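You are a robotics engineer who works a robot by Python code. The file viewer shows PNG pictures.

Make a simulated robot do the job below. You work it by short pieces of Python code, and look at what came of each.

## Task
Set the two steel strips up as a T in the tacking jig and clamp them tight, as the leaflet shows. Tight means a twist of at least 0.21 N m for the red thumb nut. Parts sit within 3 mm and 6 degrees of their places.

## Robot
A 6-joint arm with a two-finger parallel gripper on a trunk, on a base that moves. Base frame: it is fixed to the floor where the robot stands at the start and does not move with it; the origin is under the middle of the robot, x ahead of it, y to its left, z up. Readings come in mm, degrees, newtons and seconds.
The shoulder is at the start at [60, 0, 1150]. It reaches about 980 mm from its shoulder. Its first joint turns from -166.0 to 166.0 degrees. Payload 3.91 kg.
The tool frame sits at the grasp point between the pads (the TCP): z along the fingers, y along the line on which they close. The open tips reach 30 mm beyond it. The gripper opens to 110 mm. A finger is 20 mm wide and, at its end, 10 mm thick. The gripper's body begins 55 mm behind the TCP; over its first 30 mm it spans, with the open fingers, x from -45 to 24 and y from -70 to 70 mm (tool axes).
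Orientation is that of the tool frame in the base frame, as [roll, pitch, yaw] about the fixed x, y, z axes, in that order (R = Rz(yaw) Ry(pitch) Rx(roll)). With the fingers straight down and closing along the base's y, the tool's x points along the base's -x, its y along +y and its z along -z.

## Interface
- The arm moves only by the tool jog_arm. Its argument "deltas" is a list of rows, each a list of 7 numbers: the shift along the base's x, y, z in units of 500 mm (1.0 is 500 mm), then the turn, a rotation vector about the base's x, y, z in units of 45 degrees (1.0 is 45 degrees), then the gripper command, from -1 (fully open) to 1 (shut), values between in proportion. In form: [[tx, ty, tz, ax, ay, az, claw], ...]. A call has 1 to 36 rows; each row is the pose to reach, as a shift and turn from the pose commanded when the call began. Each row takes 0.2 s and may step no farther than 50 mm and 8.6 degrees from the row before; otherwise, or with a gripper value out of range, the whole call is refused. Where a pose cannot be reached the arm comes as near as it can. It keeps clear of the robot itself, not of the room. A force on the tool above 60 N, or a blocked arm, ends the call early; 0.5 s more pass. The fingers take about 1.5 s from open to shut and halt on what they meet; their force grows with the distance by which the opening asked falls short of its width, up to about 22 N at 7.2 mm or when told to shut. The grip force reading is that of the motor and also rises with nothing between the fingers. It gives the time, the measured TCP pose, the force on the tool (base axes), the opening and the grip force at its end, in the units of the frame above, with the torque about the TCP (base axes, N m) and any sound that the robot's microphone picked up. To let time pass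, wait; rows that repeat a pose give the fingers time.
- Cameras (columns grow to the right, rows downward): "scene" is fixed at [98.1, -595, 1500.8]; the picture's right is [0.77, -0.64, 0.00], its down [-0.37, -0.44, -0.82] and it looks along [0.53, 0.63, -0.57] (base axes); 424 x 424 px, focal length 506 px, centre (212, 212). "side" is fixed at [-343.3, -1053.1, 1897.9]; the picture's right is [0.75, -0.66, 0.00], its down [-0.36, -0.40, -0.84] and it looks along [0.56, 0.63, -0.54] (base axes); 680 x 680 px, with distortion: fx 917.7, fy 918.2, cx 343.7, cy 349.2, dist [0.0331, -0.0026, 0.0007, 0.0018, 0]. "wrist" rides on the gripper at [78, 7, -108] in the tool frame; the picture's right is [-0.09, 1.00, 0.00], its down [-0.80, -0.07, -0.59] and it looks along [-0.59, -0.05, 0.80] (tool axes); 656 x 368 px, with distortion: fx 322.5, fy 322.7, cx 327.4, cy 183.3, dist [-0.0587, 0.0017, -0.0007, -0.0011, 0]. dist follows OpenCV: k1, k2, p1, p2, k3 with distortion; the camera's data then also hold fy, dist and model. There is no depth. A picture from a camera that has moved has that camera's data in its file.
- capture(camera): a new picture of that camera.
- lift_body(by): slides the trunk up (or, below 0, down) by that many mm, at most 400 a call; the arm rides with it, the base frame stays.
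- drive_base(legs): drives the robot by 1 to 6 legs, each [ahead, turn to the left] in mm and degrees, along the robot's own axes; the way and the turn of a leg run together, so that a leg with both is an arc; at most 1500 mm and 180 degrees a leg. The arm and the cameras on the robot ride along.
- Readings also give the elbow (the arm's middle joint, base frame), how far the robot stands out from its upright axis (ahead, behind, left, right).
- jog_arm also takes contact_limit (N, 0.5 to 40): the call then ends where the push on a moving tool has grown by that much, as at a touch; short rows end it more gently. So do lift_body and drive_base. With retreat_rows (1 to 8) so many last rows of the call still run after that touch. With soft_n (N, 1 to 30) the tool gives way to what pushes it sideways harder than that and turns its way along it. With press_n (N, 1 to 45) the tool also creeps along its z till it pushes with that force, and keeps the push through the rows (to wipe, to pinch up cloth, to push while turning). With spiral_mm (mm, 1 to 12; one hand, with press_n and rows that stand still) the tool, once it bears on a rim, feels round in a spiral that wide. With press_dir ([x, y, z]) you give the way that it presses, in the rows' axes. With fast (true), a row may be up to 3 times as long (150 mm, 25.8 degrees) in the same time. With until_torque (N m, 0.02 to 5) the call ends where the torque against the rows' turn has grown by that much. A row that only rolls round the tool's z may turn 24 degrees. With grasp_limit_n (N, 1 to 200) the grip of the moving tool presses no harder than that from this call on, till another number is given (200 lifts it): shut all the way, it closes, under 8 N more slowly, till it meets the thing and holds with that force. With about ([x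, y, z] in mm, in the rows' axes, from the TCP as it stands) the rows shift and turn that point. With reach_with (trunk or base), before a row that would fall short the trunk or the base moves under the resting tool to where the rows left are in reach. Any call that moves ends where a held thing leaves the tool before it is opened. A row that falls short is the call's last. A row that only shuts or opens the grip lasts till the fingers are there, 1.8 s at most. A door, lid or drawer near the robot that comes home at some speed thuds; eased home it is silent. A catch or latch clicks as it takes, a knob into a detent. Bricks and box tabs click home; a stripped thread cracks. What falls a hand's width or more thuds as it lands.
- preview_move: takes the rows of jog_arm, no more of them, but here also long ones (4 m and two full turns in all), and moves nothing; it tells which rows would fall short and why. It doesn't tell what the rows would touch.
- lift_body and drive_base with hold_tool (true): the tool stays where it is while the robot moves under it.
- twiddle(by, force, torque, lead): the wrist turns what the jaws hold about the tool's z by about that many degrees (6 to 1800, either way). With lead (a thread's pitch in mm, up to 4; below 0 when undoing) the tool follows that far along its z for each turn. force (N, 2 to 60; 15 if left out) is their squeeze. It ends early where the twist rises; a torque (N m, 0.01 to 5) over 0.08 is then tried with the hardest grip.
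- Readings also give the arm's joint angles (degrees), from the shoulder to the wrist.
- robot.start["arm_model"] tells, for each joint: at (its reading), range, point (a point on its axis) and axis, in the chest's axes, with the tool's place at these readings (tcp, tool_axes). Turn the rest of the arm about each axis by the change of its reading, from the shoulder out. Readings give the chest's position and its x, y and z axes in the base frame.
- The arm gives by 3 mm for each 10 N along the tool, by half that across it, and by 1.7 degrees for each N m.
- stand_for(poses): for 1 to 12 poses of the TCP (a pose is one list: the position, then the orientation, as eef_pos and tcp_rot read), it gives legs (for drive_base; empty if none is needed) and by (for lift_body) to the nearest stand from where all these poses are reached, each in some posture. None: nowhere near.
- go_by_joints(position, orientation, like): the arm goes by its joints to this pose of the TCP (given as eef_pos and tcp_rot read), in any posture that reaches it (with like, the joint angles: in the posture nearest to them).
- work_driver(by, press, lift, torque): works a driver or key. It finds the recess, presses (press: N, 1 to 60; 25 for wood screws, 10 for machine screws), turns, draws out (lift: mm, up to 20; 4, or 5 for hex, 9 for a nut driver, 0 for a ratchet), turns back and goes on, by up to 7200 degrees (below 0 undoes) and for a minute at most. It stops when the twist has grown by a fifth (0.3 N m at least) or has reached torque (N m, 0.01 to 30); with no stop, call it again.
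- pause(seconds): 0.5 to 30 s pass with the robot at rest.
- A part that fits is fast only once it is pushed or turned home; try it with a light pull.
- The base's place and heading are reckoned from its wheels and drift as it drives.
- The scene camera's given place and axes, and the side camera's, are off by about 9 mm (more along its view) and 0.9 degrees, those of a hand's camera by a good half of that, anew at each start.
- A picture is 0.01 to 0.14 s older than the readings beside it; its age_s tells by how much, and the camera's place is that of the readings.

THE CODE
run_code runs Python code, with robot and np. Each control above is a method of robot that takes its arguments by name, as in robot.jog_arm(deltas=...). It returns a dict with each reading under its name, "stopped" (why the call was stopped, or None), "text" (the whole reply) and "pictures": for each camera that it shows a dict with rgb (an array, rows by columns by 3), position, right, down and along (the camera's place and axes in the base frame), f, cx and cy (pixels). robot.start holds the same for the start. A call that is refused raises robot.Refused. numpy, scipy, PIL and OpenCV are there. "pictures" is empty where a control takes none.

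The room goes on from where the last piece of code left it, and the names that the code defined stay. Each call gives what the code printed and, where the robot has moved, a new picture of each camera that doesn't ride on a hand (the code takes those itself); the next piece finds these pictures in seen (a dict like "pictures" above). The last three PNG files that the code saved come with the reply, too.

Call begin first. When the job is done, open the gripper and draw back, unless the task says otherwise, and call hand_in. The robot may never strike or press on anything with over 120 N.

Request:
begin()

```text
The code runs in /workdir/runs/start0.
clock: 0.0
eef_pos: [407.6, -137.7, 1186.1]
tcp_rot: [-179.8, 0.1, 179.9]
contact_force: [-0.6, -1.0, 0.3]
ft_torque: [-0.03, -0.01, 0.0]
finger_gap: 110.0
finger_force: 0.0
joint angles: [21.6, -0.1, 0.0, 121.3, 0.0, 58.7, -21.5]
elbow: [95.0, -9.3, 1549.4]
trunk travel left (down, up): [-575.0, 35.0]
robot x, y, heading: [5.8, 0.8, 0.1]
stands out: [461.0, 260.0, 263.0, 263.0]
chest position: [-1.0, -0.7, 1149.4]
chest axes: [[1.0, 0.0, -0.0001], [0.0, 1.0, 0.0], [0.0001, 0.0, 1.0]]
at 0 s; pictures: scene, side
```

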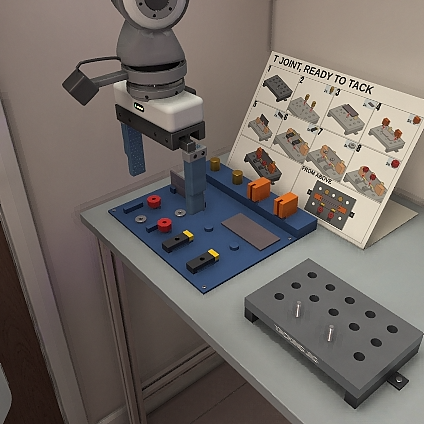

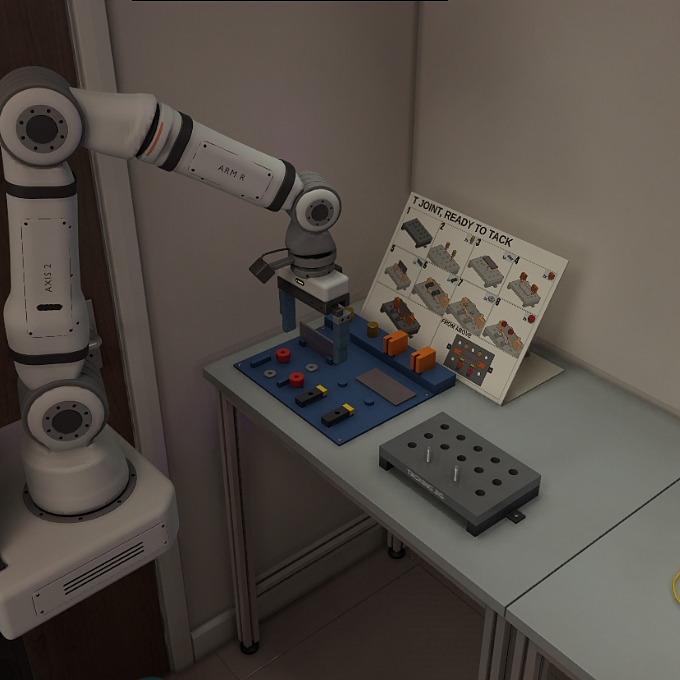

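```python
import numpy as np, cv2
from PIL import Image
print({k:v for k,v in robot.start.items() if k not in('pictures',)})
r=robot.capture(camera='wrist')
print(r.keys())
p=r['pictures']['wrist']
print({k:v for k,v in p.items() if k!='rgb'})
Image.fromarray(p['rgb']).resize((1312,736),Image.LANCZOS).save('w.png')
s=robot.start['pictures']['side']['rgb']
Image.fromarray(s[180:420,350:590]).resize((1200,1200),Image.LANCZOS).save('s.png')
s=robot.start['pictures']['scene']['rgb']
Image.fromarray(s).resize((1272,1272),Image.LANCZOS).save('s2.png')
```

```text
{'stopped': None, 'text': 'clock: 0.0\neef_pos: [407.6, -137.7, 1186.1]\ntcp_rot: [-179.8, 0.1, 179.9]\ncontact_force: [-0.6, -1.0, 0.3]\nft_torque: [-0.03, -0.01, 0.0]\nfinger_gap: 110.0\nfinger_force: 0.0\njoint angles: [21.6, -0.1, 0.0, 121.3, 0.0, 58.7, -21.5]\nelbow: [95.0, -9.3, 1549.4]\ntrunk travel left (down, up): [-575.0, 35.0]\nrobot x, y, heading: [5.8, 0.8, 0.1]\nstands out: [461.0, 260.0, 263.0, 263.0]\nchest position: [-1.0, -0.7, 1149.4]\nchest axes: [[1.0, 0.0, -0.0001], [0.0, 1.0, 0.0], [0.0001, 0.0, 1.0]]', 'clock': 0.0, 'eef_pos': [407.6, -137.7, 1186.1], 'tcp_rot': [-179.8, 0.1, 179.9], 'contact_force': [-0.6, -1.0, 0.3], 'ft_torque': [-0.03, -0.01, 0.0], 'finger_gap': 110.0, 'finger_force': 0.0, 'joint angles': [21.6, -0.1, 0.0, 121.3, 0.0, 58.7, -21.5], 'elbow': [95.0, -9.3, 1549.4], 'trunk travel left (down, up)': [-575.0, 35.0], 'robot x, y, heading': [5.8, 0.8, 0.1], 'stands out': [461.0, 260.0, 263.0, 263.0], 'chest position': [-1.0, -0.7, 1149.4], 'chest axes': [[1.0, 0.0, -0.0001], [0.0, 1.0, 0.0], [0.0001, 0.0, 1.0]], 'arm_model': {'at': [21.61, -0.12, 0.0, 121.34, -0.05, 58.75, -21.54], 'range': [[-164.0, 164.0], [-84.0, 118.0], [0.0, 0.0], [2.0, 147.0], [-164.0, 164.0], [-115.0, 115.0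], [-172.0, 172.0]], 'point': [[59.9, 0.0, -159.8], [59.9, 0.0, 0.2], [59.7, 0.1, 120.2], [94.3, -13.6, 400.2], [206.6, -58.1, 371.2], [406.7, -137.4, 240.8], [406.7, -137.5, 170.8]], 'axis': [[0.0001, 0.0, -1.0], [0.3683, 0.9297, 0.0], [0.0, 0.0, 0.0], [0.3683, 0.9297, 0.0], [0.7951, -0.315, -0.5182], [0.368, 0.9298, -0.0006], [0.0004, -0.0009, -1.0]], 'slides': [False, False, False, False, False, False, False], 'tcp': [406.8, -137.6, 35.8], 'tool_axes': [[-1.0, 0.0009, -0.0004], [0.0009, 1.0, -0.0009], [0.0004, -0.0009, -1.0]]}}
dict_keys(['stopped', 'text', 'taken', 'pictures'])
{'position': array([ 327.3, -131.3, 1293. ]), 'right': array([8.92e-02, 9.96e-01, 5.00e-04]), 'down': array([ 0.8013, -0.0721,  0.5938]), 'along': array([ 0.5915, -0.0526, -0.8046]), 'f': 322.5, 'cx': 327.4, 'cy': 183.3, 'fy': 322.7, 'dist': array([-0.0587,  0.0017, -0.0007, -0.0011,  0.    ]), 'model': 'radial', 'age_s': 0.042}
at 0 s; pictures: w.png, s.png, s2.png
```

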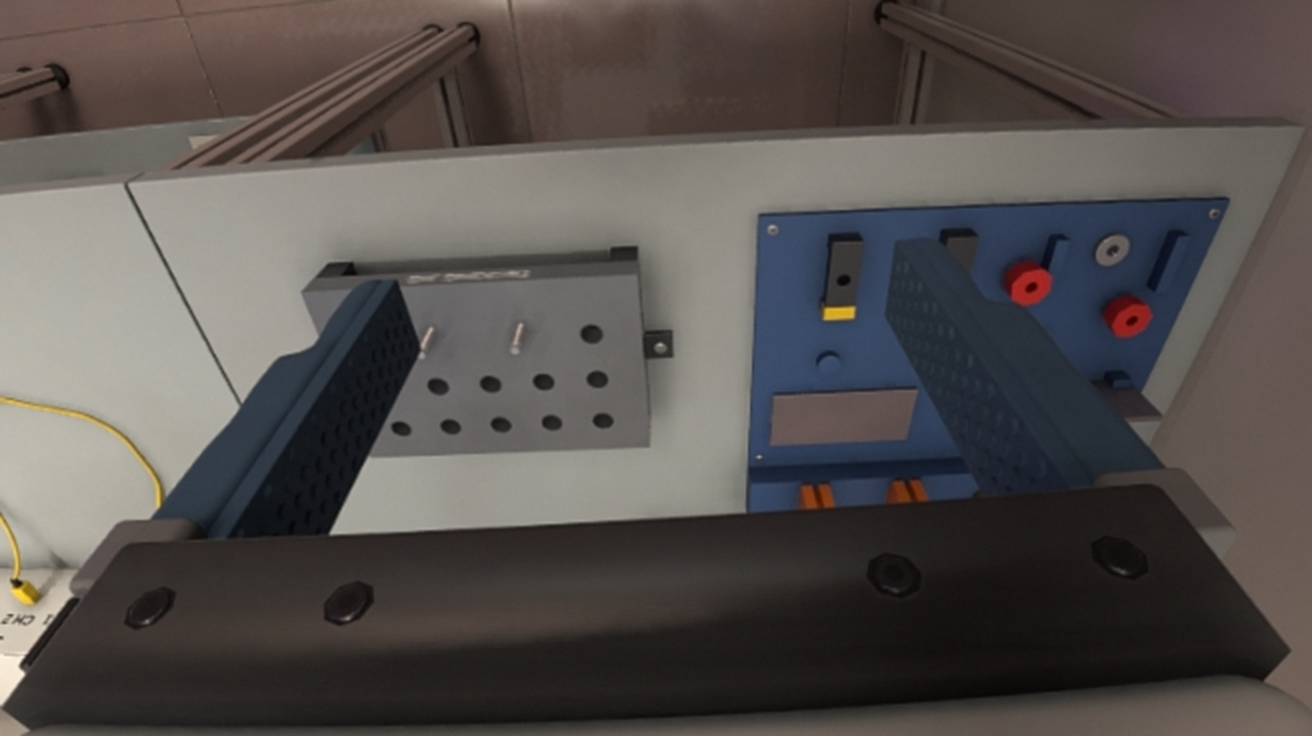

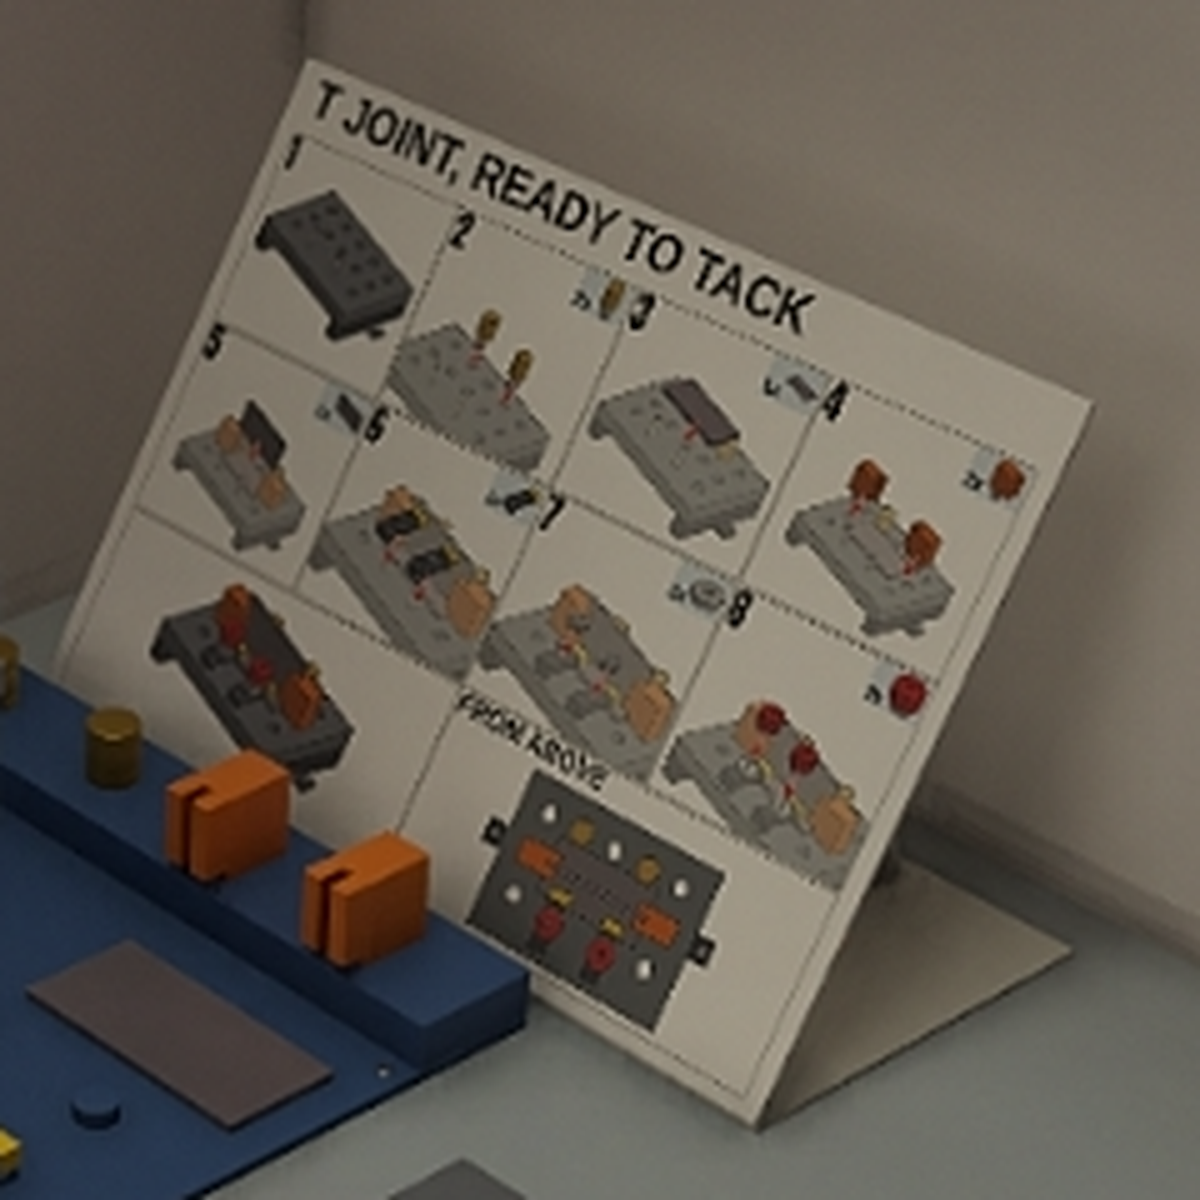

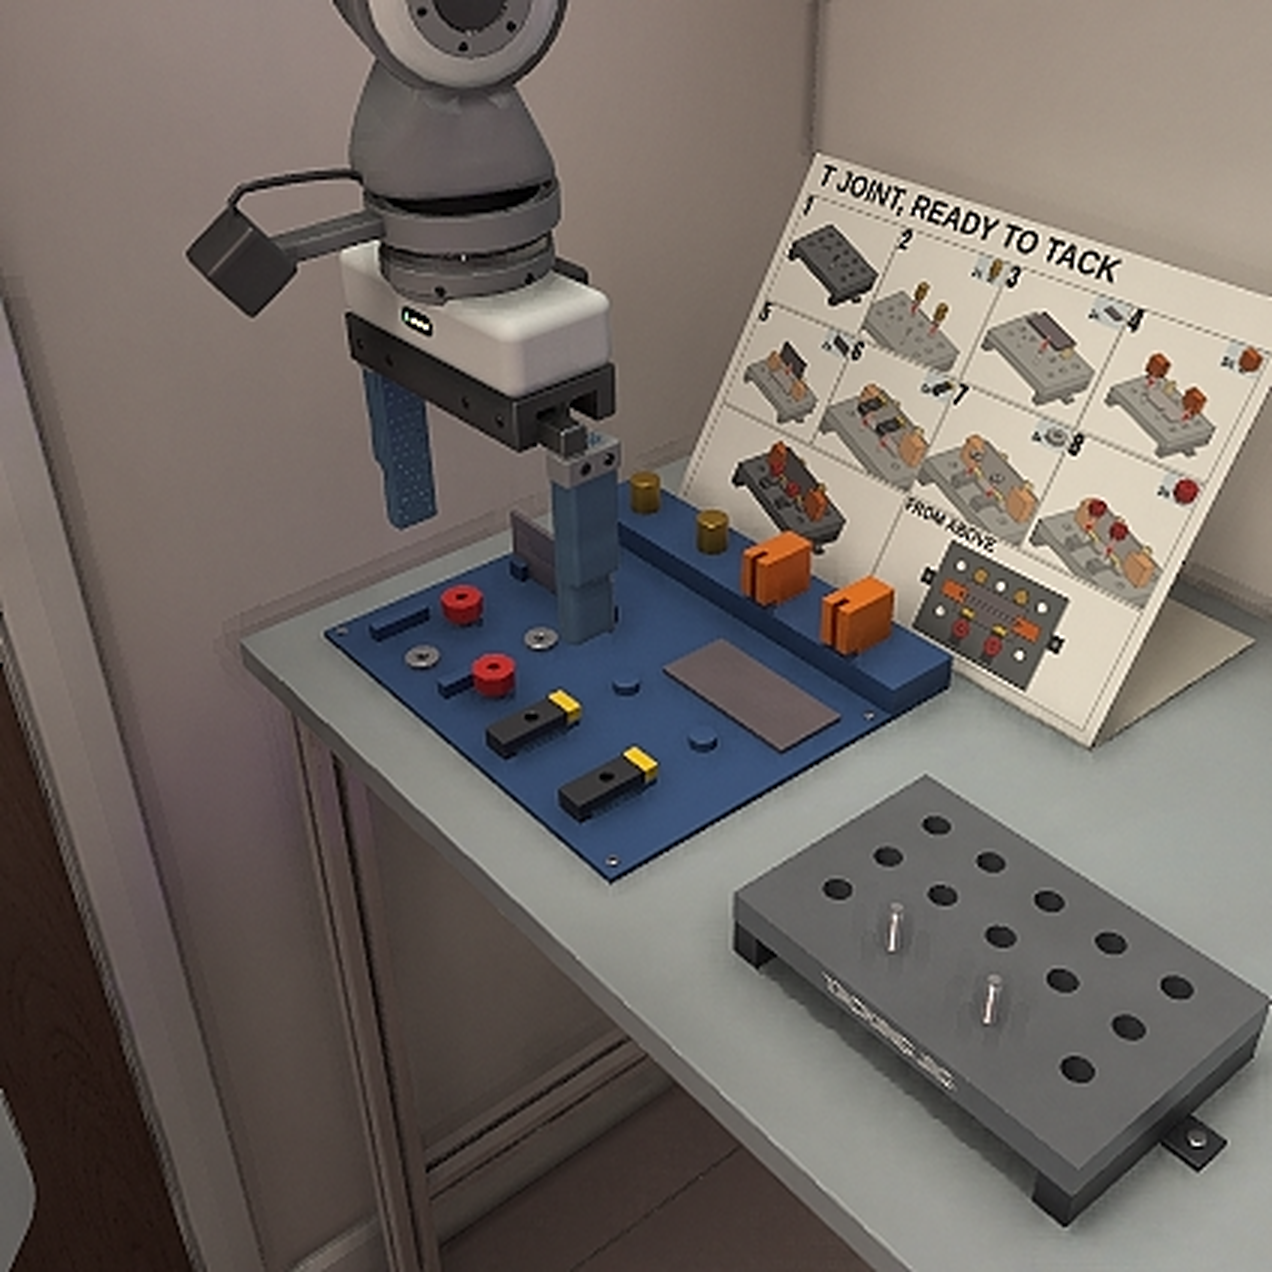

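```python
from scipy.spatial.transform import Rotation as Rot
from scipy.optimize import least_squares
import time
np.set_printoptions(suppress=True,precision=2,linewidth=160)
def camK(p): return np.array([[p['f'],0,p['cx']],[0,p.get('fy',p['f']),p['cy']],[0,0,1]],float)
def camD(p): return np.array(p['dist'],float) if p.get('dist') is not None else np.zeros(5)
def camR(p):
    M=np.array([p['right'],p['down'],p['along']],float)
    U,_,Vt=np.linalg.svd(M); return U@Vt
def ray(p,uv):
    n=cv2.undistortPoints(np.array([[uv]],float),camK(p),camD(p))[0,0]
    d=camR(p).T@np.array([n[0],n[1],1]); return np.array(p['position'],float),d/np.linalg.norm(d)
def onz(p,uv,z):
    o,d=ray(p,uv); return o+d*(z-o[2])/d[2]
def proj(p,X):
    X=np.atleast_2d(np.array(X,float)); Xc=(X-np.array(p['position']))@camR(p).T
    uv,_=cv2.projectPoints(Xc,np.zeros(3),np.zeros(3),camK(p),camD(p)); return uv[:,0]
def tri(obs):
    A=np.zeros((3,3));b=np.zeros(3)
    for p,uv in obs:
        o,d=ray(p,uv);M=np.eye(3)-np.outer(d,d);A+=M;b+=M@o
    X=np.linalg.solve(A,b)
    return X,[float(np.round(np.linalg.norm(proj(p,X)[0]-uv),1)) for p,uv in obs]
sc=robot.start['pictures']['scene'];sd=robot.start['pictures']['side'];w0=p
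print({k:v for k,v in sc.items() if k!='rgb'})
for n,a,b,c in [('jighole FL',(837/3,888/3),(412,445.5),(591/2,334/2)),('hole BL',(936/3,825/3),(445,427),(603/2,421/2)),('tray screw',(612/3,861/3),(339,441),(772/2,230/2)),('nut',(461/3,597/3),(283,352),(1131/2,320/2)),('trayscrew2',(341/3,631/3),(239,366),(1214/2,213/2))]:
    print(n,tri([(sc,a),(sd,b),(w0,c)]))
for n,a,b in [('leaf TL',(817/3,153/3),(412,192)),('leaf BR',(1093/3,745/3),(502,406))]:
    print(n,tri([(sc,a),(sd,b)]))
```

```text
{'position': array([  98.1, -595. , 1500.8]), 'right': array([ 0.77, -0.64,  0.  ]), 'down': array([-0.37, -0.44, -0.82]), 'along': array([ 0.53,  0.63, -0.57]), 'f': 506.2, 'cx': 212.0, 'cy': 212.0, 'age_s': 0.033}
jighole FL (array([ 572.51, -198.25,  907.11]), [0.8, 2.8, 3.3])
hole BL (array([ 651.61, -200.81,  909.74]), [0.7, 2.9, 3.3])
tray screw (array([524.53, -62.25, 859.51]), [1.3, 2.6, 4.4])
nut (array([613.82, 220.46, 875.09]), [3.4, 0.8, 5.0])
trayscrew2 (array([550.87, 296.12, 829.79]), [3.3, 1.0, 3.9])
leaf TL (array([ 954.44,  208.82, 1137.33]), [1.7, 1.9])
leaf BR (array([ 805.31, -201.32,  883.04]), [2.4, 2.4])
at 0 s; pictures: none, as the robot has not moved
```

```python
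class S: pass
st=S(); st.r=robot.start; st.g=-1.0
def upd(r):
    if 'eef_pos' in r: st.r=r
    return r
def P(): return np.array(st.r['eef_pos'],float)
def Rm(): return Rot.from_euler('xyz',st.r['tcp_rot'],degrees=True)
def G(gap): return float(np.clip(1-2*gap/110,-1,1))
def Rdown(yaw=0,pitch=0):
    # yaw 0: closing along base y, camera on the robot's side; pitch>0 tips the fingers toward tool -x
    return Rot.from_euler('z',yaw,degrees=True)*Rot.from_euler('y',-pitch,degrees=True)*Rot.from_matrix(np.diag([-1.,1,-1]))
def show(r=None):
    r=r or st.r
    print('t',r['clock'],'pos',r['eef_pos'],'rot',r['tcp_rot'],'F',r['contact_force'],'T',r['ft_torque'],'gap',r['finger_gap'],'gf',r['finger_force'],'stop',r['stopped'])
    ex=[l for l in r['text'].split('\n') if not l.split(':')[0] in('clock','eef_pos','tcp_rot','contact_force','ft_torque','finger_gap','finger_force','joint angles','elbow','trunk travel left (down, up)','robot x, y, heading','stands out','chest position','chest axes')]
    if ex: print('   ',ex)
def rows_to(pos,R=None,g=None,step=40,astep=7.5):
    d=np.array(pos,float)-P(); rv=np.zeros(3) if R is None else (R*Rm().inv()).as_rotvec(degrees=True)
    n=int(max(1,np.ceil(np.linalg.norm(d)/step),np.ceil(np.linalg.norm(rv)/astep)))
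    g=st.g if g is None else g
    return [[*(d*k/n/500),*(rv*k/n/45),g] for k in range(1,n+1)]
def goto(pos,R=None,g=None,step=40,astep=7.5,q=False,**kw):
    rows=rows_to(pos,R,g,step,astep)
    if g is not None: st.g=g
    while len(rows)>36:
        r=upd(robot.jog_arm(deltas=[list(map(float,x)) for x in rows[:36]],**kw))
        if r['stopped']: show(); return r
        rows=rows_to(pos,R,g,step,astep)
    r=upd(robot.jog_arm(deltas=[list(map(float,x)) for x in rows],**kw))
    if not q or r['stopped']: show()
    return r
def cap(name=None,scale=2,rot=True,cam='wrist'):
    p=robot.capture(camera=cam)['pictures'][cam]; p['tcp']=P(); p['R']=Rm()
    if name:
        im=Image.fromarray(p['rgb']); im=im.resize((im.width*scale,im.height*scale),Image.LANCZOS)
        if rot: im=im.rotate(180)
        im.save(name)
    return p
print(robot.preview_move(deltas=[list(map(float,x)) for x in rows_to([700,0,1130],Rdown(0,35))])['text'])
```

```text
every row is in reach
at 0 s; pictures: scene, side
```

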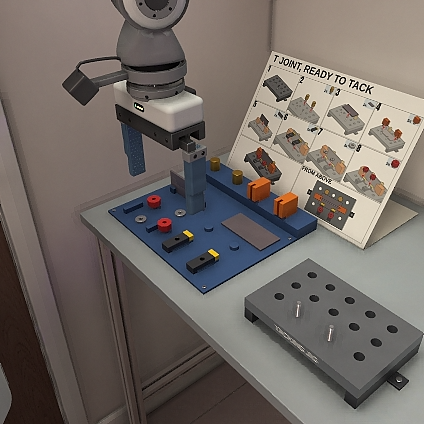

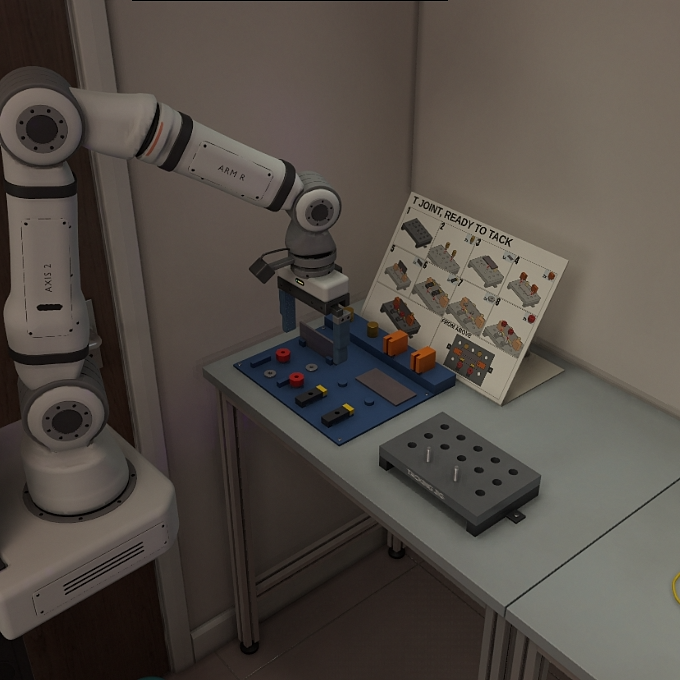

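```python
print(Rdown(0,35).as_matrix())
goto([730,0,1090],Rdown(0,35))
L1=cap('w.png')
```

```text
[[-0.82  0.    0.57]
 [ 0.    1.    0.  ]
 [-0.57  0.   -0.82]]
t 2.5 pos [729.2, 1.4, 1087.5] rot [179.8, 34.8, 179.9] F [-0.9, 0.2, 1.1] T [-0.02, -0.01, 0.0] gap 110.0 gf 0.0 stop None
    ["joints allow a turn about the tool's z of: [170.0, -170.0]"]
at 2 s; pictures: scene, side, w.png
```

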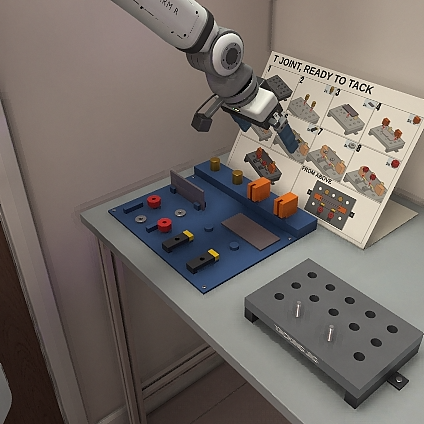

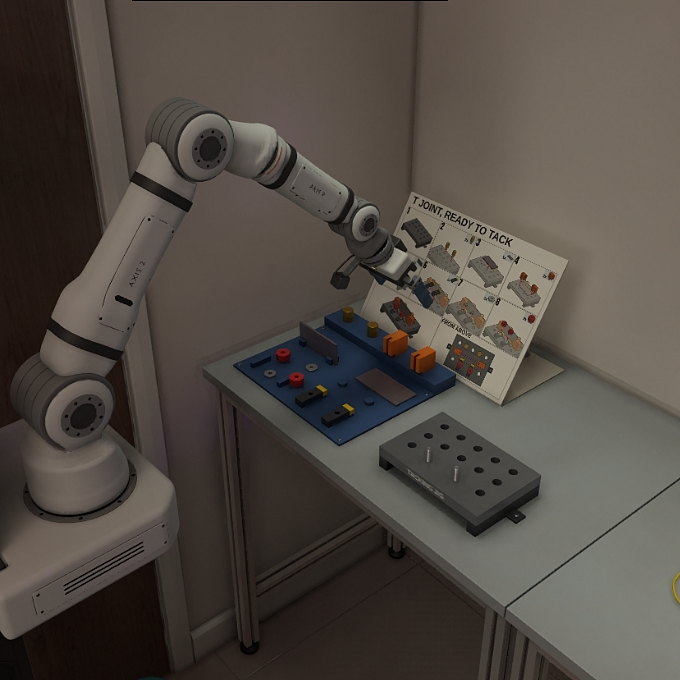

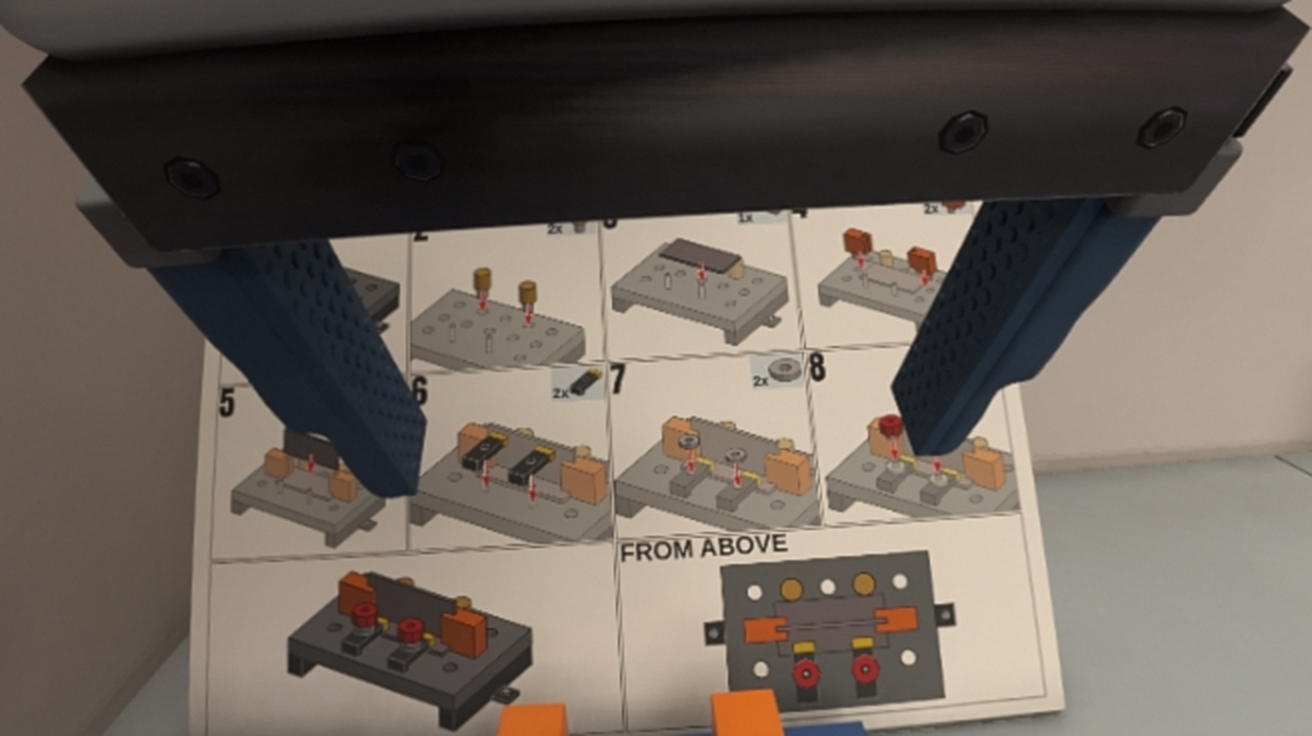

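```python
def crop(p,box,name,scale=4,rot=True):
    im=Image.fromarray(p['rgb']).crop(box); im=im.resize((im.width*scale,im.height*scale),Image.BICUBIC)
    if rot: im=im.rotate(180)
    im.save(name)
goto([790,-85,1030],Rdown(0,30))
L2=cap(); crop(L2,(120,0,540,260),'a.png',3)
goto([790,85,1030],Rdown(0,30))
L3=cap(); crop(L3,(120,0,540,260),'b.png',3)
```

```text
t 3.8 pos [787.7, -87.3, 1031.3] rot [-179.9, 30.0, -179.9] F [-0.1, 0.6, -0.3] T [0.0, 0.01, -0.02] gap 110.0 gf 0.1 stop None
    ["joints allow a turn about the tool's z of: [190.0, -150.0]"]
t 5.4 pos [792.5, 86.5, 1030.6] rot [-179.8, 30.1, -179.9] F [1.1, 0.6, 0.6] T [-0.01, -0.02, 0.01] gap 110.0 gf 0.0 stop None
    ["joints allow a turn about the tool's z of: [150.0, -190.0]"]
at 5 s; pictures: scene, side, a.png, b.png
```

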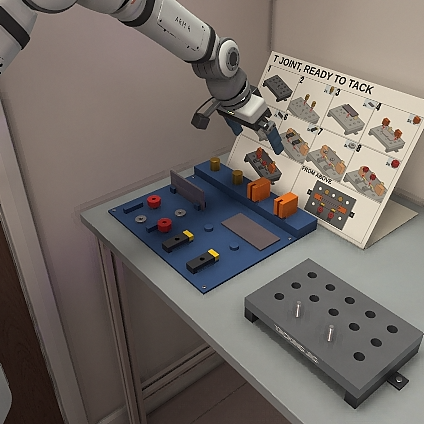

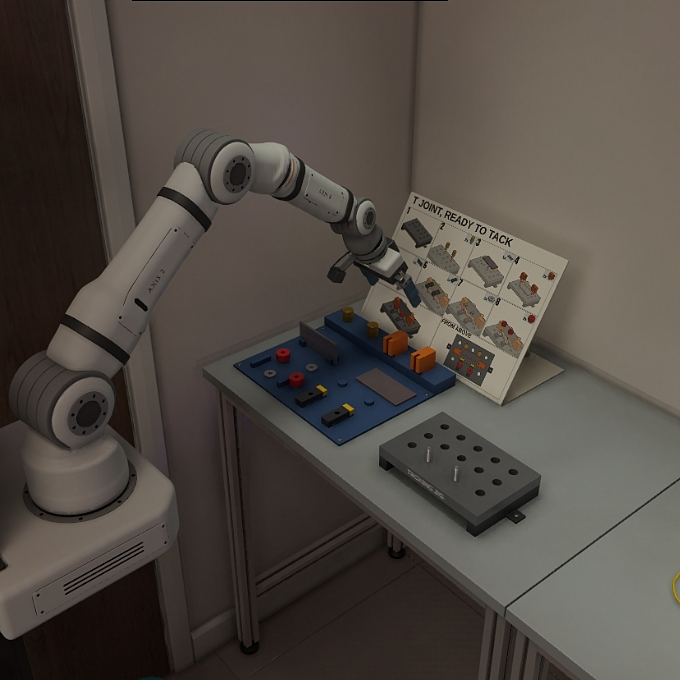

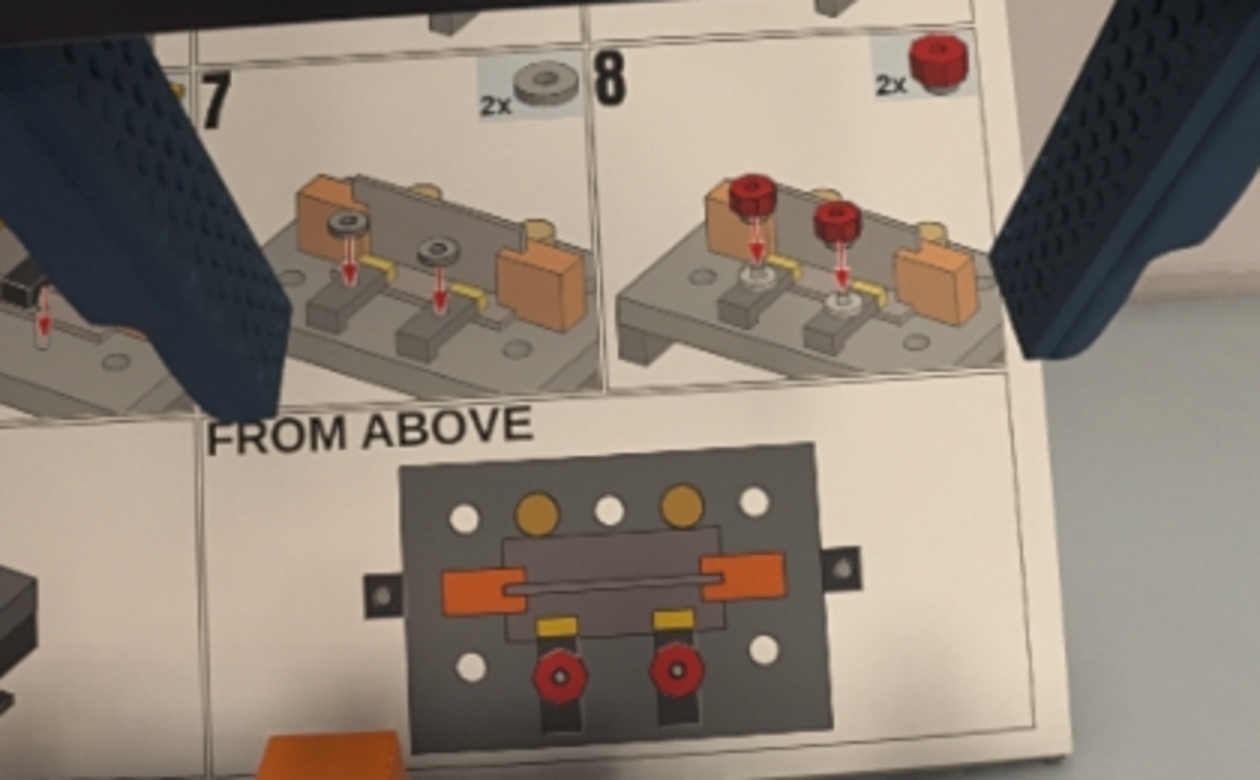

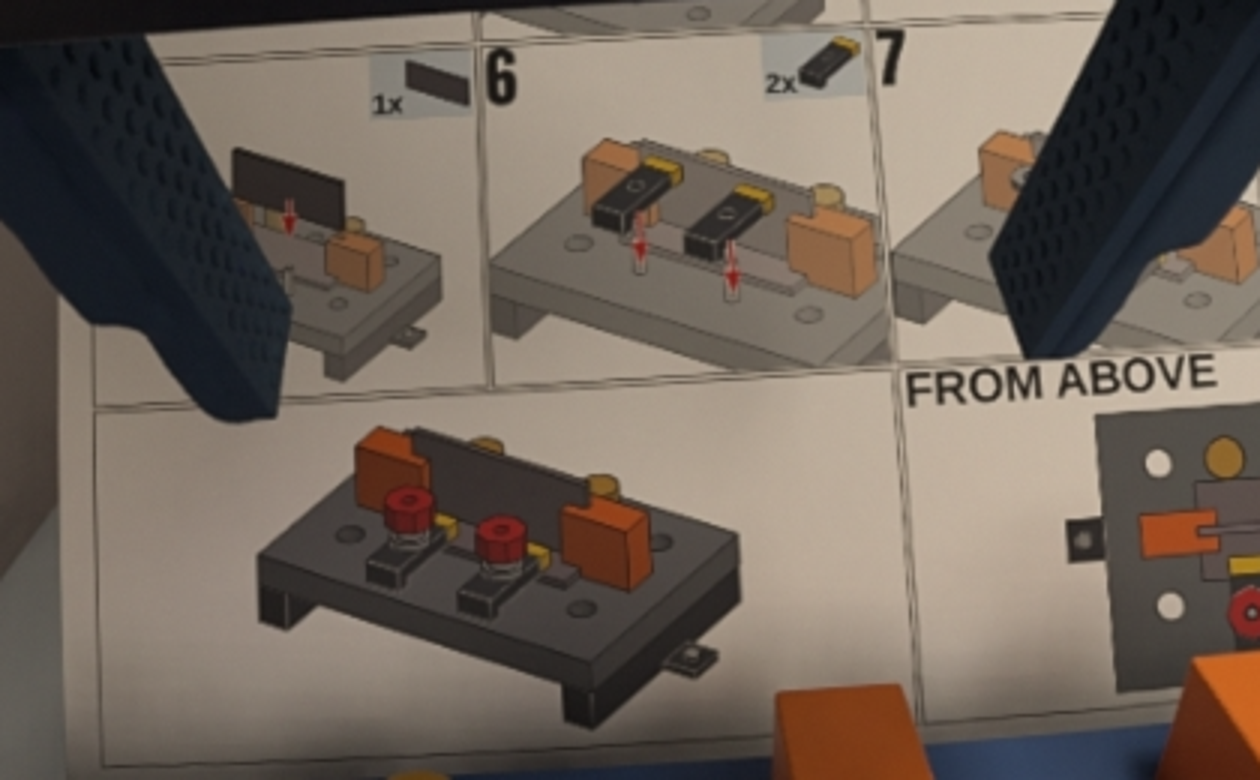

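```python
goto([850,50,1125],Rdown(0,30))
L4=cap(); crop(L4,(120,0,540,260),'a.png',3)
goto([850,-85,1125],Rdown(0,30))
L5=cap(); crop(L5,(120,0,540,260),'b.png',3)
```

```text
t 6.8 pos [848.8, 51.7, 1123.8] rot [179.8, 30.1, 179.9] F [-0.1, -0.9, -0.4] T [-0.01, 0.0, -0.02] gap 110.0 gf 0.0 stop None
    ["joints allow a turn about the tool's z of: [160.0, -170.0]"]
t 8.0 pos [852.2, -86.8, 1124.6] rot [179.8, 30.1, 179.9] F [0.4, 0.8, 0.6] T [0.0, -0.04, 0.03] gap 110.0 gf 0.0 stop None
    ["joints allow a turn about the tool's z of: [180.0, -160.0]"]
at 8 s; pictures: scene, side, a.png, b.png
```

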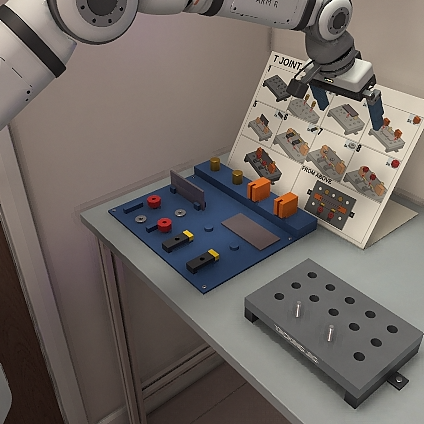

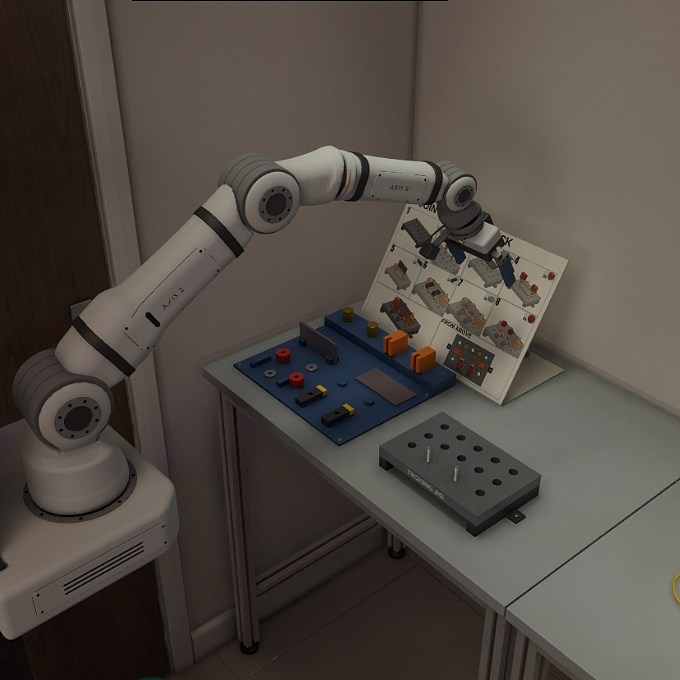

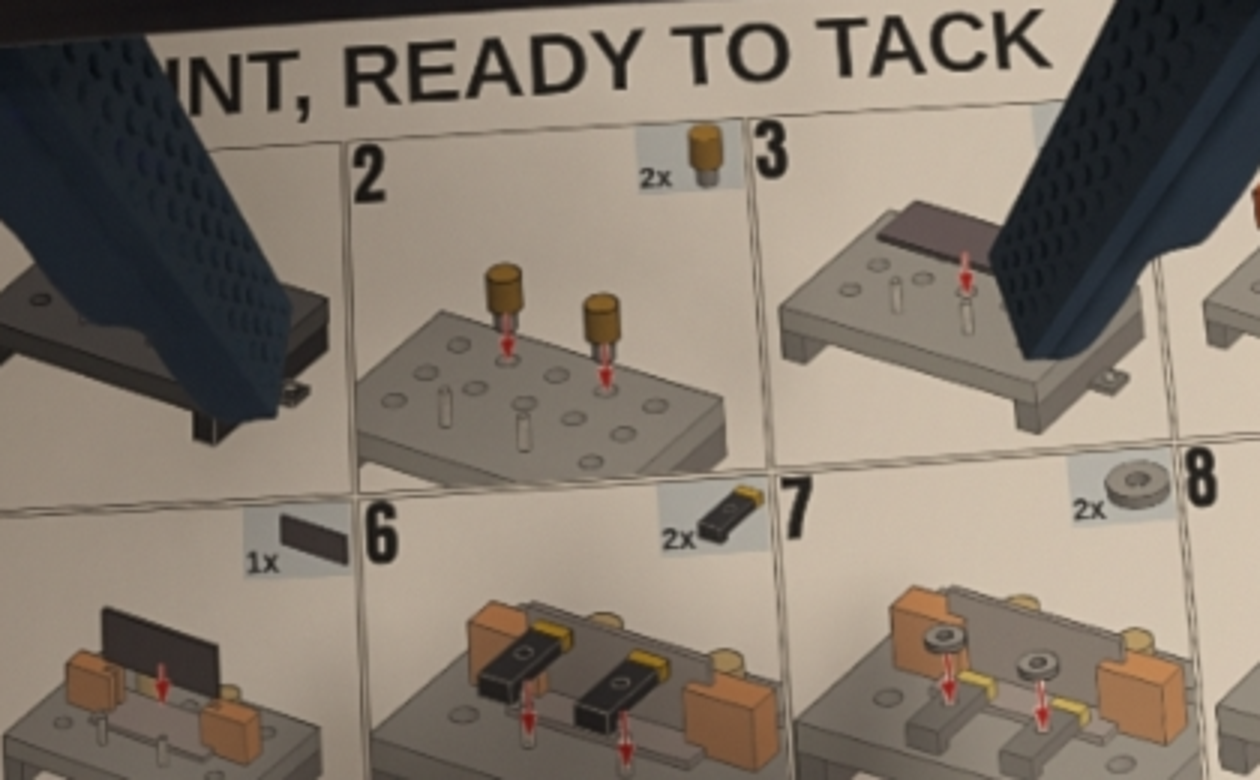

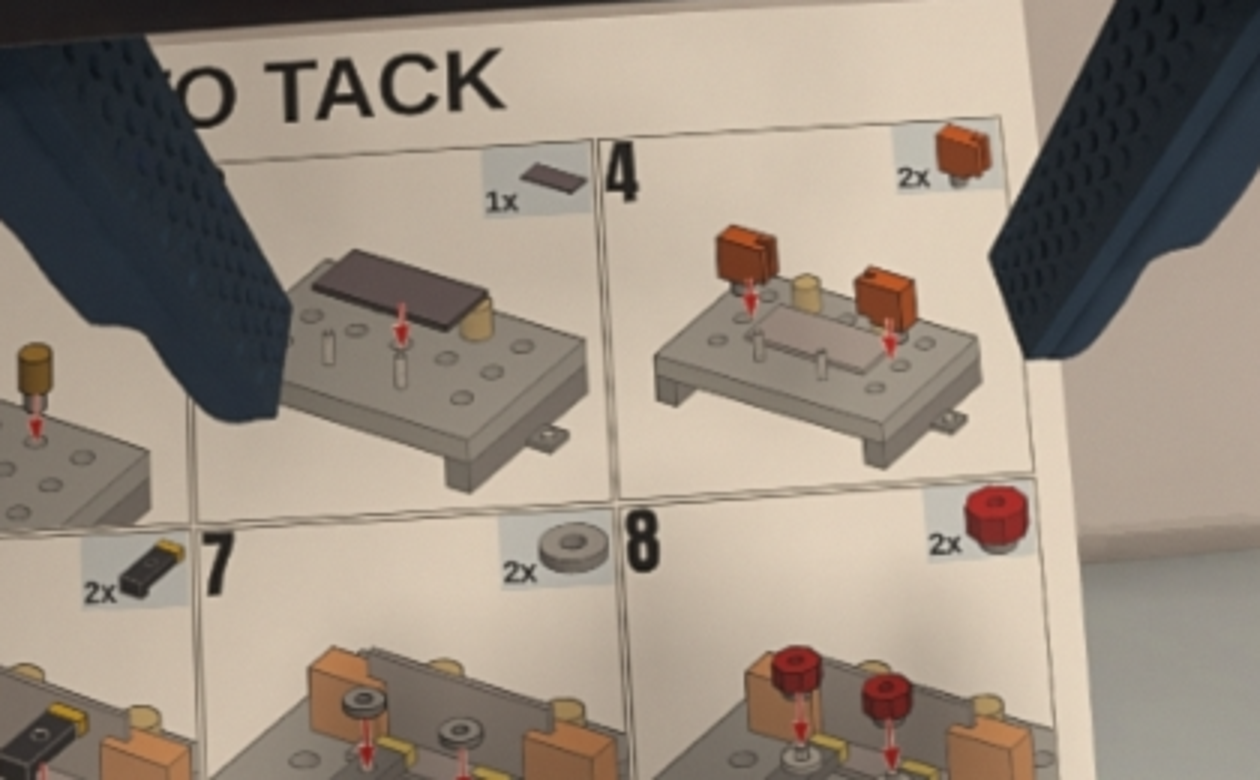

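```python
goto([700,-200,1130],Rdown(0,10))
goto([620,-285,1000],Rdown(0,0))
J=[cap('a.png')]
goto([620,-285,1000],Rdown(0,-25))
J.append(cap('b.png'))
print(st.r['text'])
```

```text
t 9.5 pos [700.7, -200.1, 1132.4] rot [-180.0, 10.2, -179.8] F [0.1, 0.3, -0.4] T [0.0, 0.01, -0.05] gap 110.0 gf 0.0 stop None
    ["joints allow a turn about the tool's z of: [190.0, -150.0]"]
t 10.9 pos [619.0, -285.8, 1000.7] rot [-179.9, -0.3, -179.9] F [-0.1, 0.4, -0.5] T [-0.01, -0.02, 0.01] gap 110.0 gf 0.0 stop None
    ["joints allow a turn about the tool's z of: [200.0, -140.0]"]
t 12.1 pos [619.4, -284.2, 999.2] rot [-179.7, -25.1, 179.6] F [0.8, 0.0, 0.1] T [0.02, -0.01, 0.0] gap 110.0 gf 0.0 stop None
    ["joints allow a turn about the tool's z of: [190.0, -150.0]"]
clock: 12.1
eef_pos: [619.4, -284.2, 999.2]
tcp_rot: [-179.7, -25.1, 179.6]
contact_force: [0.8, 0.0, 0.1]
ft_torque: [0.02, -0.01, 0.0]
finger_gap: 110.0
finger_force: 0.0
joint angles: [23.7, 58.7, 0.0, 59.3, -9.9, 85.2, -20.6]
elbow: [391.8, -145.7, 1322.5]
joints allow a turn about the tool's z of: [190.0, -150.0]
trunk travel left (down, up): [-575.0, 35.0]
robot x, y, heading: [5.8, 0.8, 0.1]
stands out: [768.0, 260.0, 263.0, 354.0]
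chest position: [-1.0, -0.6, 1149.5]
chest axes: [[1.0, 0.0, -0.0001], [0.0, 1.0, -0.0001], [0.0001, 0.0001, 1.0]]
at 12 s; pictures: scene, side, a.png, b.png
```

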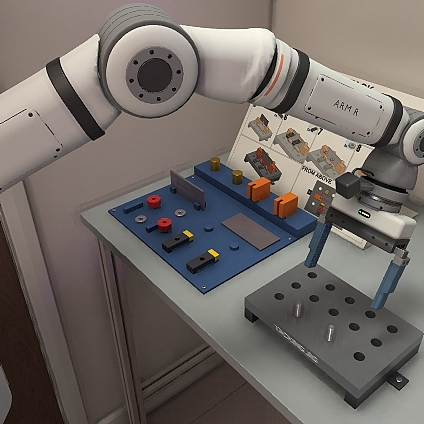

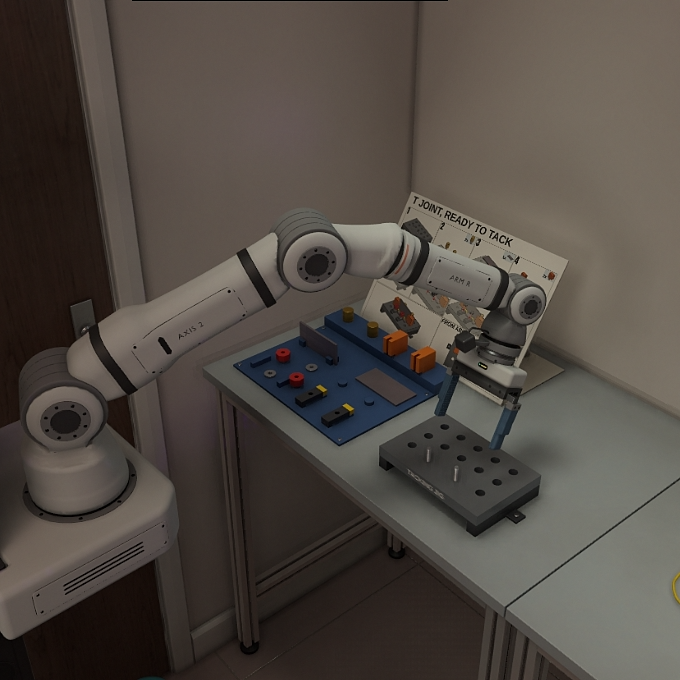

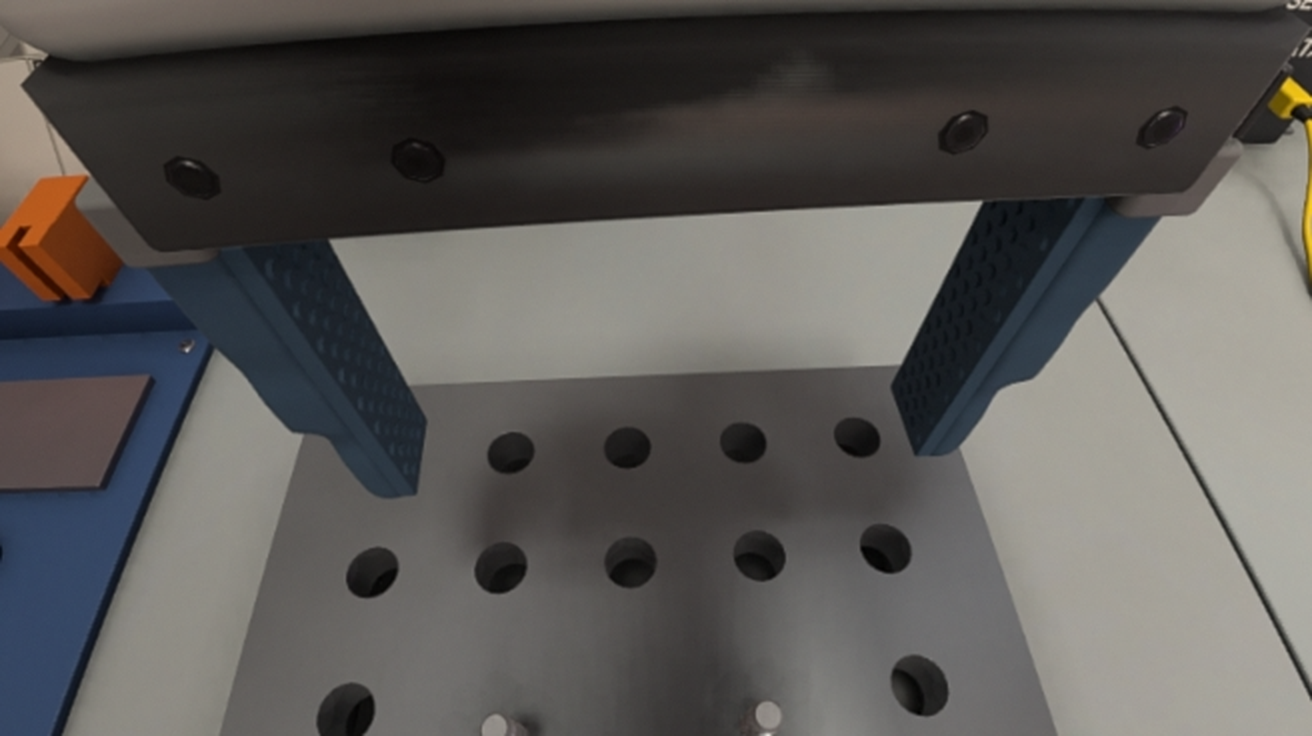

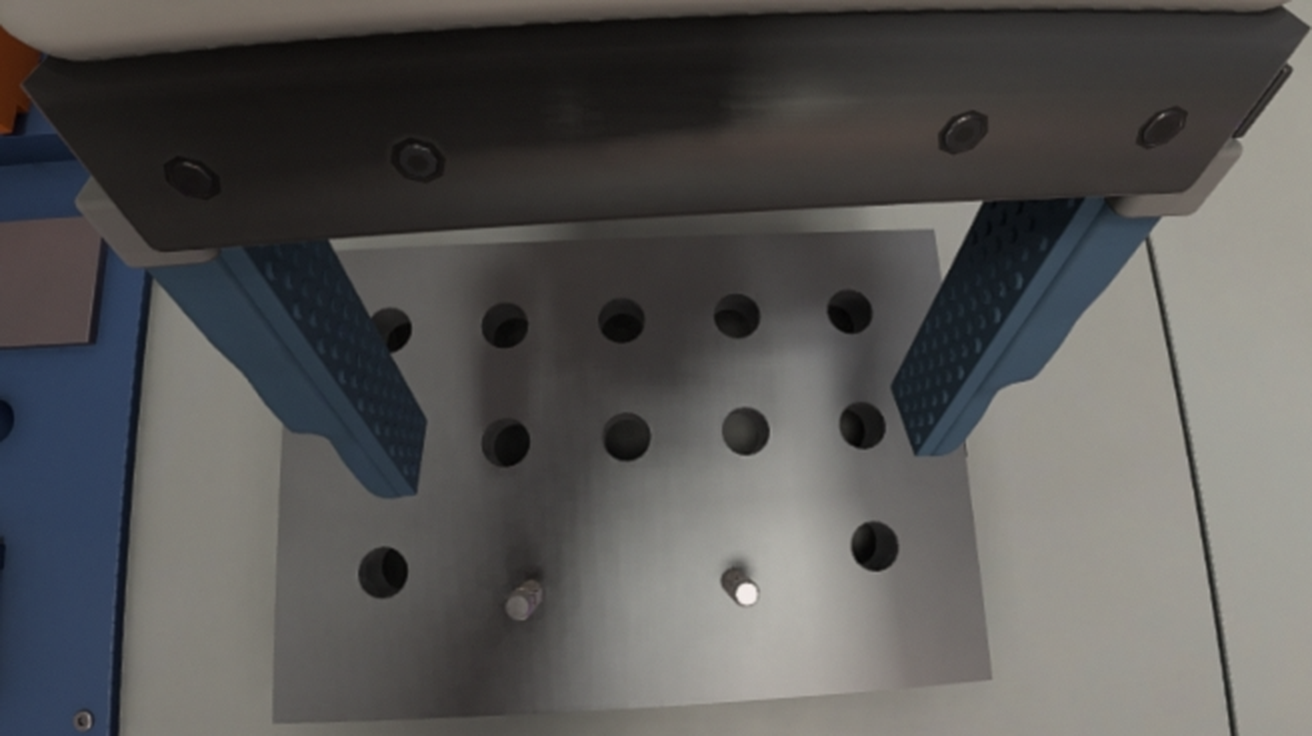

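```python
for pos,yaw,pit in [([590,-285,1000],0,0),([610,-285,1000],45,0),([612,-290,1000],90,0),([612,-290,1040],90,-15),([610,-280,1000],-45,0),([612,-270,1000],-90,0),([612,-270,1040],-90,-15),([560,-280,1070],0,0),([600,-280,975],0,-10)]:
    goto(pos,Rdown(yaw,pit))
    upd(robot.pause(seconds=0.5)); print('  ',st.r['eef_pos'],st.r['tcp_rot'])
    J.append(cap())
def sheet(ims,cols,name):
    h,w=ims[0].shape[:2]; rows=(len(ims)+cols-1)//cols
    S_=np.zeros((rows*h,cols*w,3),np.uint8)
    for i,im in enumerate(ims): S_[i//cols*h:i//cols*h+im.shape[0],i%cols*w:i%cols*w+im.shape[1]]=im
    Image.fromarray(S_).save(name)
sheet([p['rgb'][::-1,::-1] for p in J[2:]],3,'a.png')
```

```text
t 13.4 pos [589.2, -285.9, 999.6] rot [179.8, -0.1, -179.7] F [-0.4, -0.5, 0.0] T [0.01, 0.01, 0.0] gap 110.0 gf 0.1 stop None
    ["joints allow a turn about the tool's z of: [200.0, -140.0]"]
   [590.1, -284.4, 999.2] [179.9, 0.0, -179.7]
t 15.6 pos [609.2, -285.4, 1000.2] rot [180.0, -0.1, -134.9] F [0.3, 0.4, -0.4] T [0.02, -0.02, 0.01] gap 110.0 gf 0.0 stop None
    ["joints allow a turn about the tool's z of: [240.0, -100.0]"]
   [609.4, -285.5, 1000.4] [179.9, -0.1, -135.0]
t 17.8 pos [613.7, -290.1, 1000.3] rot [-180.0, 0.3, -90.2] F [-0.1, 0.0, 0.0] T [-0.01, 0.01, -0.03] gap 110.0 gf 0.1 stop None
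    ["joints allow a turn about the tool's z of: [290.0, -50.0]"]
   [613.7, -289.8, 1000.3] [179.9, 0.2, -90.3]
t 19.4 pos [611.3, -289.6, 1038.8] rot [-179.7, -15.1, -89.9] F [-0.4, -0.8, -0.5] T [0.01, -0.02, 0.0] gap 110.0 gf 0.1 stop None
    ["joints allow a turn about the tool's z of: [270.0, -70.0]"]
   [611.5, -289.3, 1038.6] [-179.8, -15.1, -89.9]
t 24.1 pos [609.4, -282.8, 1001.6] rot [179.9, 0.2, 134.8] F [0.1, -0.2, -0.2] T [0.03, -0.01, 0.03] gap 110.0 gf 0.1 stop None
    ["joints allow a turn about the tool's z of: [150.0, -190.0]"]
   [609.5, -282.4, 1001.5] [179.8, 0.1, 135.0]
t 26.4 pos [612.0, -268.1, 999.6] rot [179.9, 0.2, 90.2] F [-0.5, 0.3, 0.0] T [-0.02, 0.0, 0.01] gap 110.0 gf 0.0 stop None
    ["joints allow a turn about the tool's z of: [100.0, -230.0]"]
   [612.2, -268.3, 999.6] [179.9, 0.2, 90.3]
t 27.9 pos [612.7, -270.4, 1040.2] rot [-179.8, -15.4, 89.9] F [-1.0, -0.9, 0.4] T [-0.03, 0.0, -0.02] gap 110.0 gf 0.0 stop None
    ["joints allow a turn about the tool's z of: [120.0, -220.0]"]
   [612.6, -270.3, 1040.0] [-179.8, -15.4, 89.9]
t 31.3 pos [558.9, -279.8, 1069.5] rot [-179.6, 0.2, -180.0] F [0.1, -0.1, -1.0] T [0.01, 0.0, 0.04] gap 110.0 gf 0.0 stop None
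    ["joints allow a turn about the tool's z of: [200.0, -140.0]"]
   [559.1, -280.1, 1069.1] [-179.6, 0.1, -180.0]
t 32.9 pos [599.3, -280.7, 975.8] rot [179.6, -10.2, 179.9] F [-0.6, -0.2, 0.8] T [0.04, -0.01, -0.01] gap 110.0 gf 0.2 stop None
    ["joints allow a turn about the tool's z of: [190.0, -150.0]"]
   [599.7, -280.9, 975.6] [179.6, -10.1, 179.9]
at 33 s; pictures: scene, side, a.png
```

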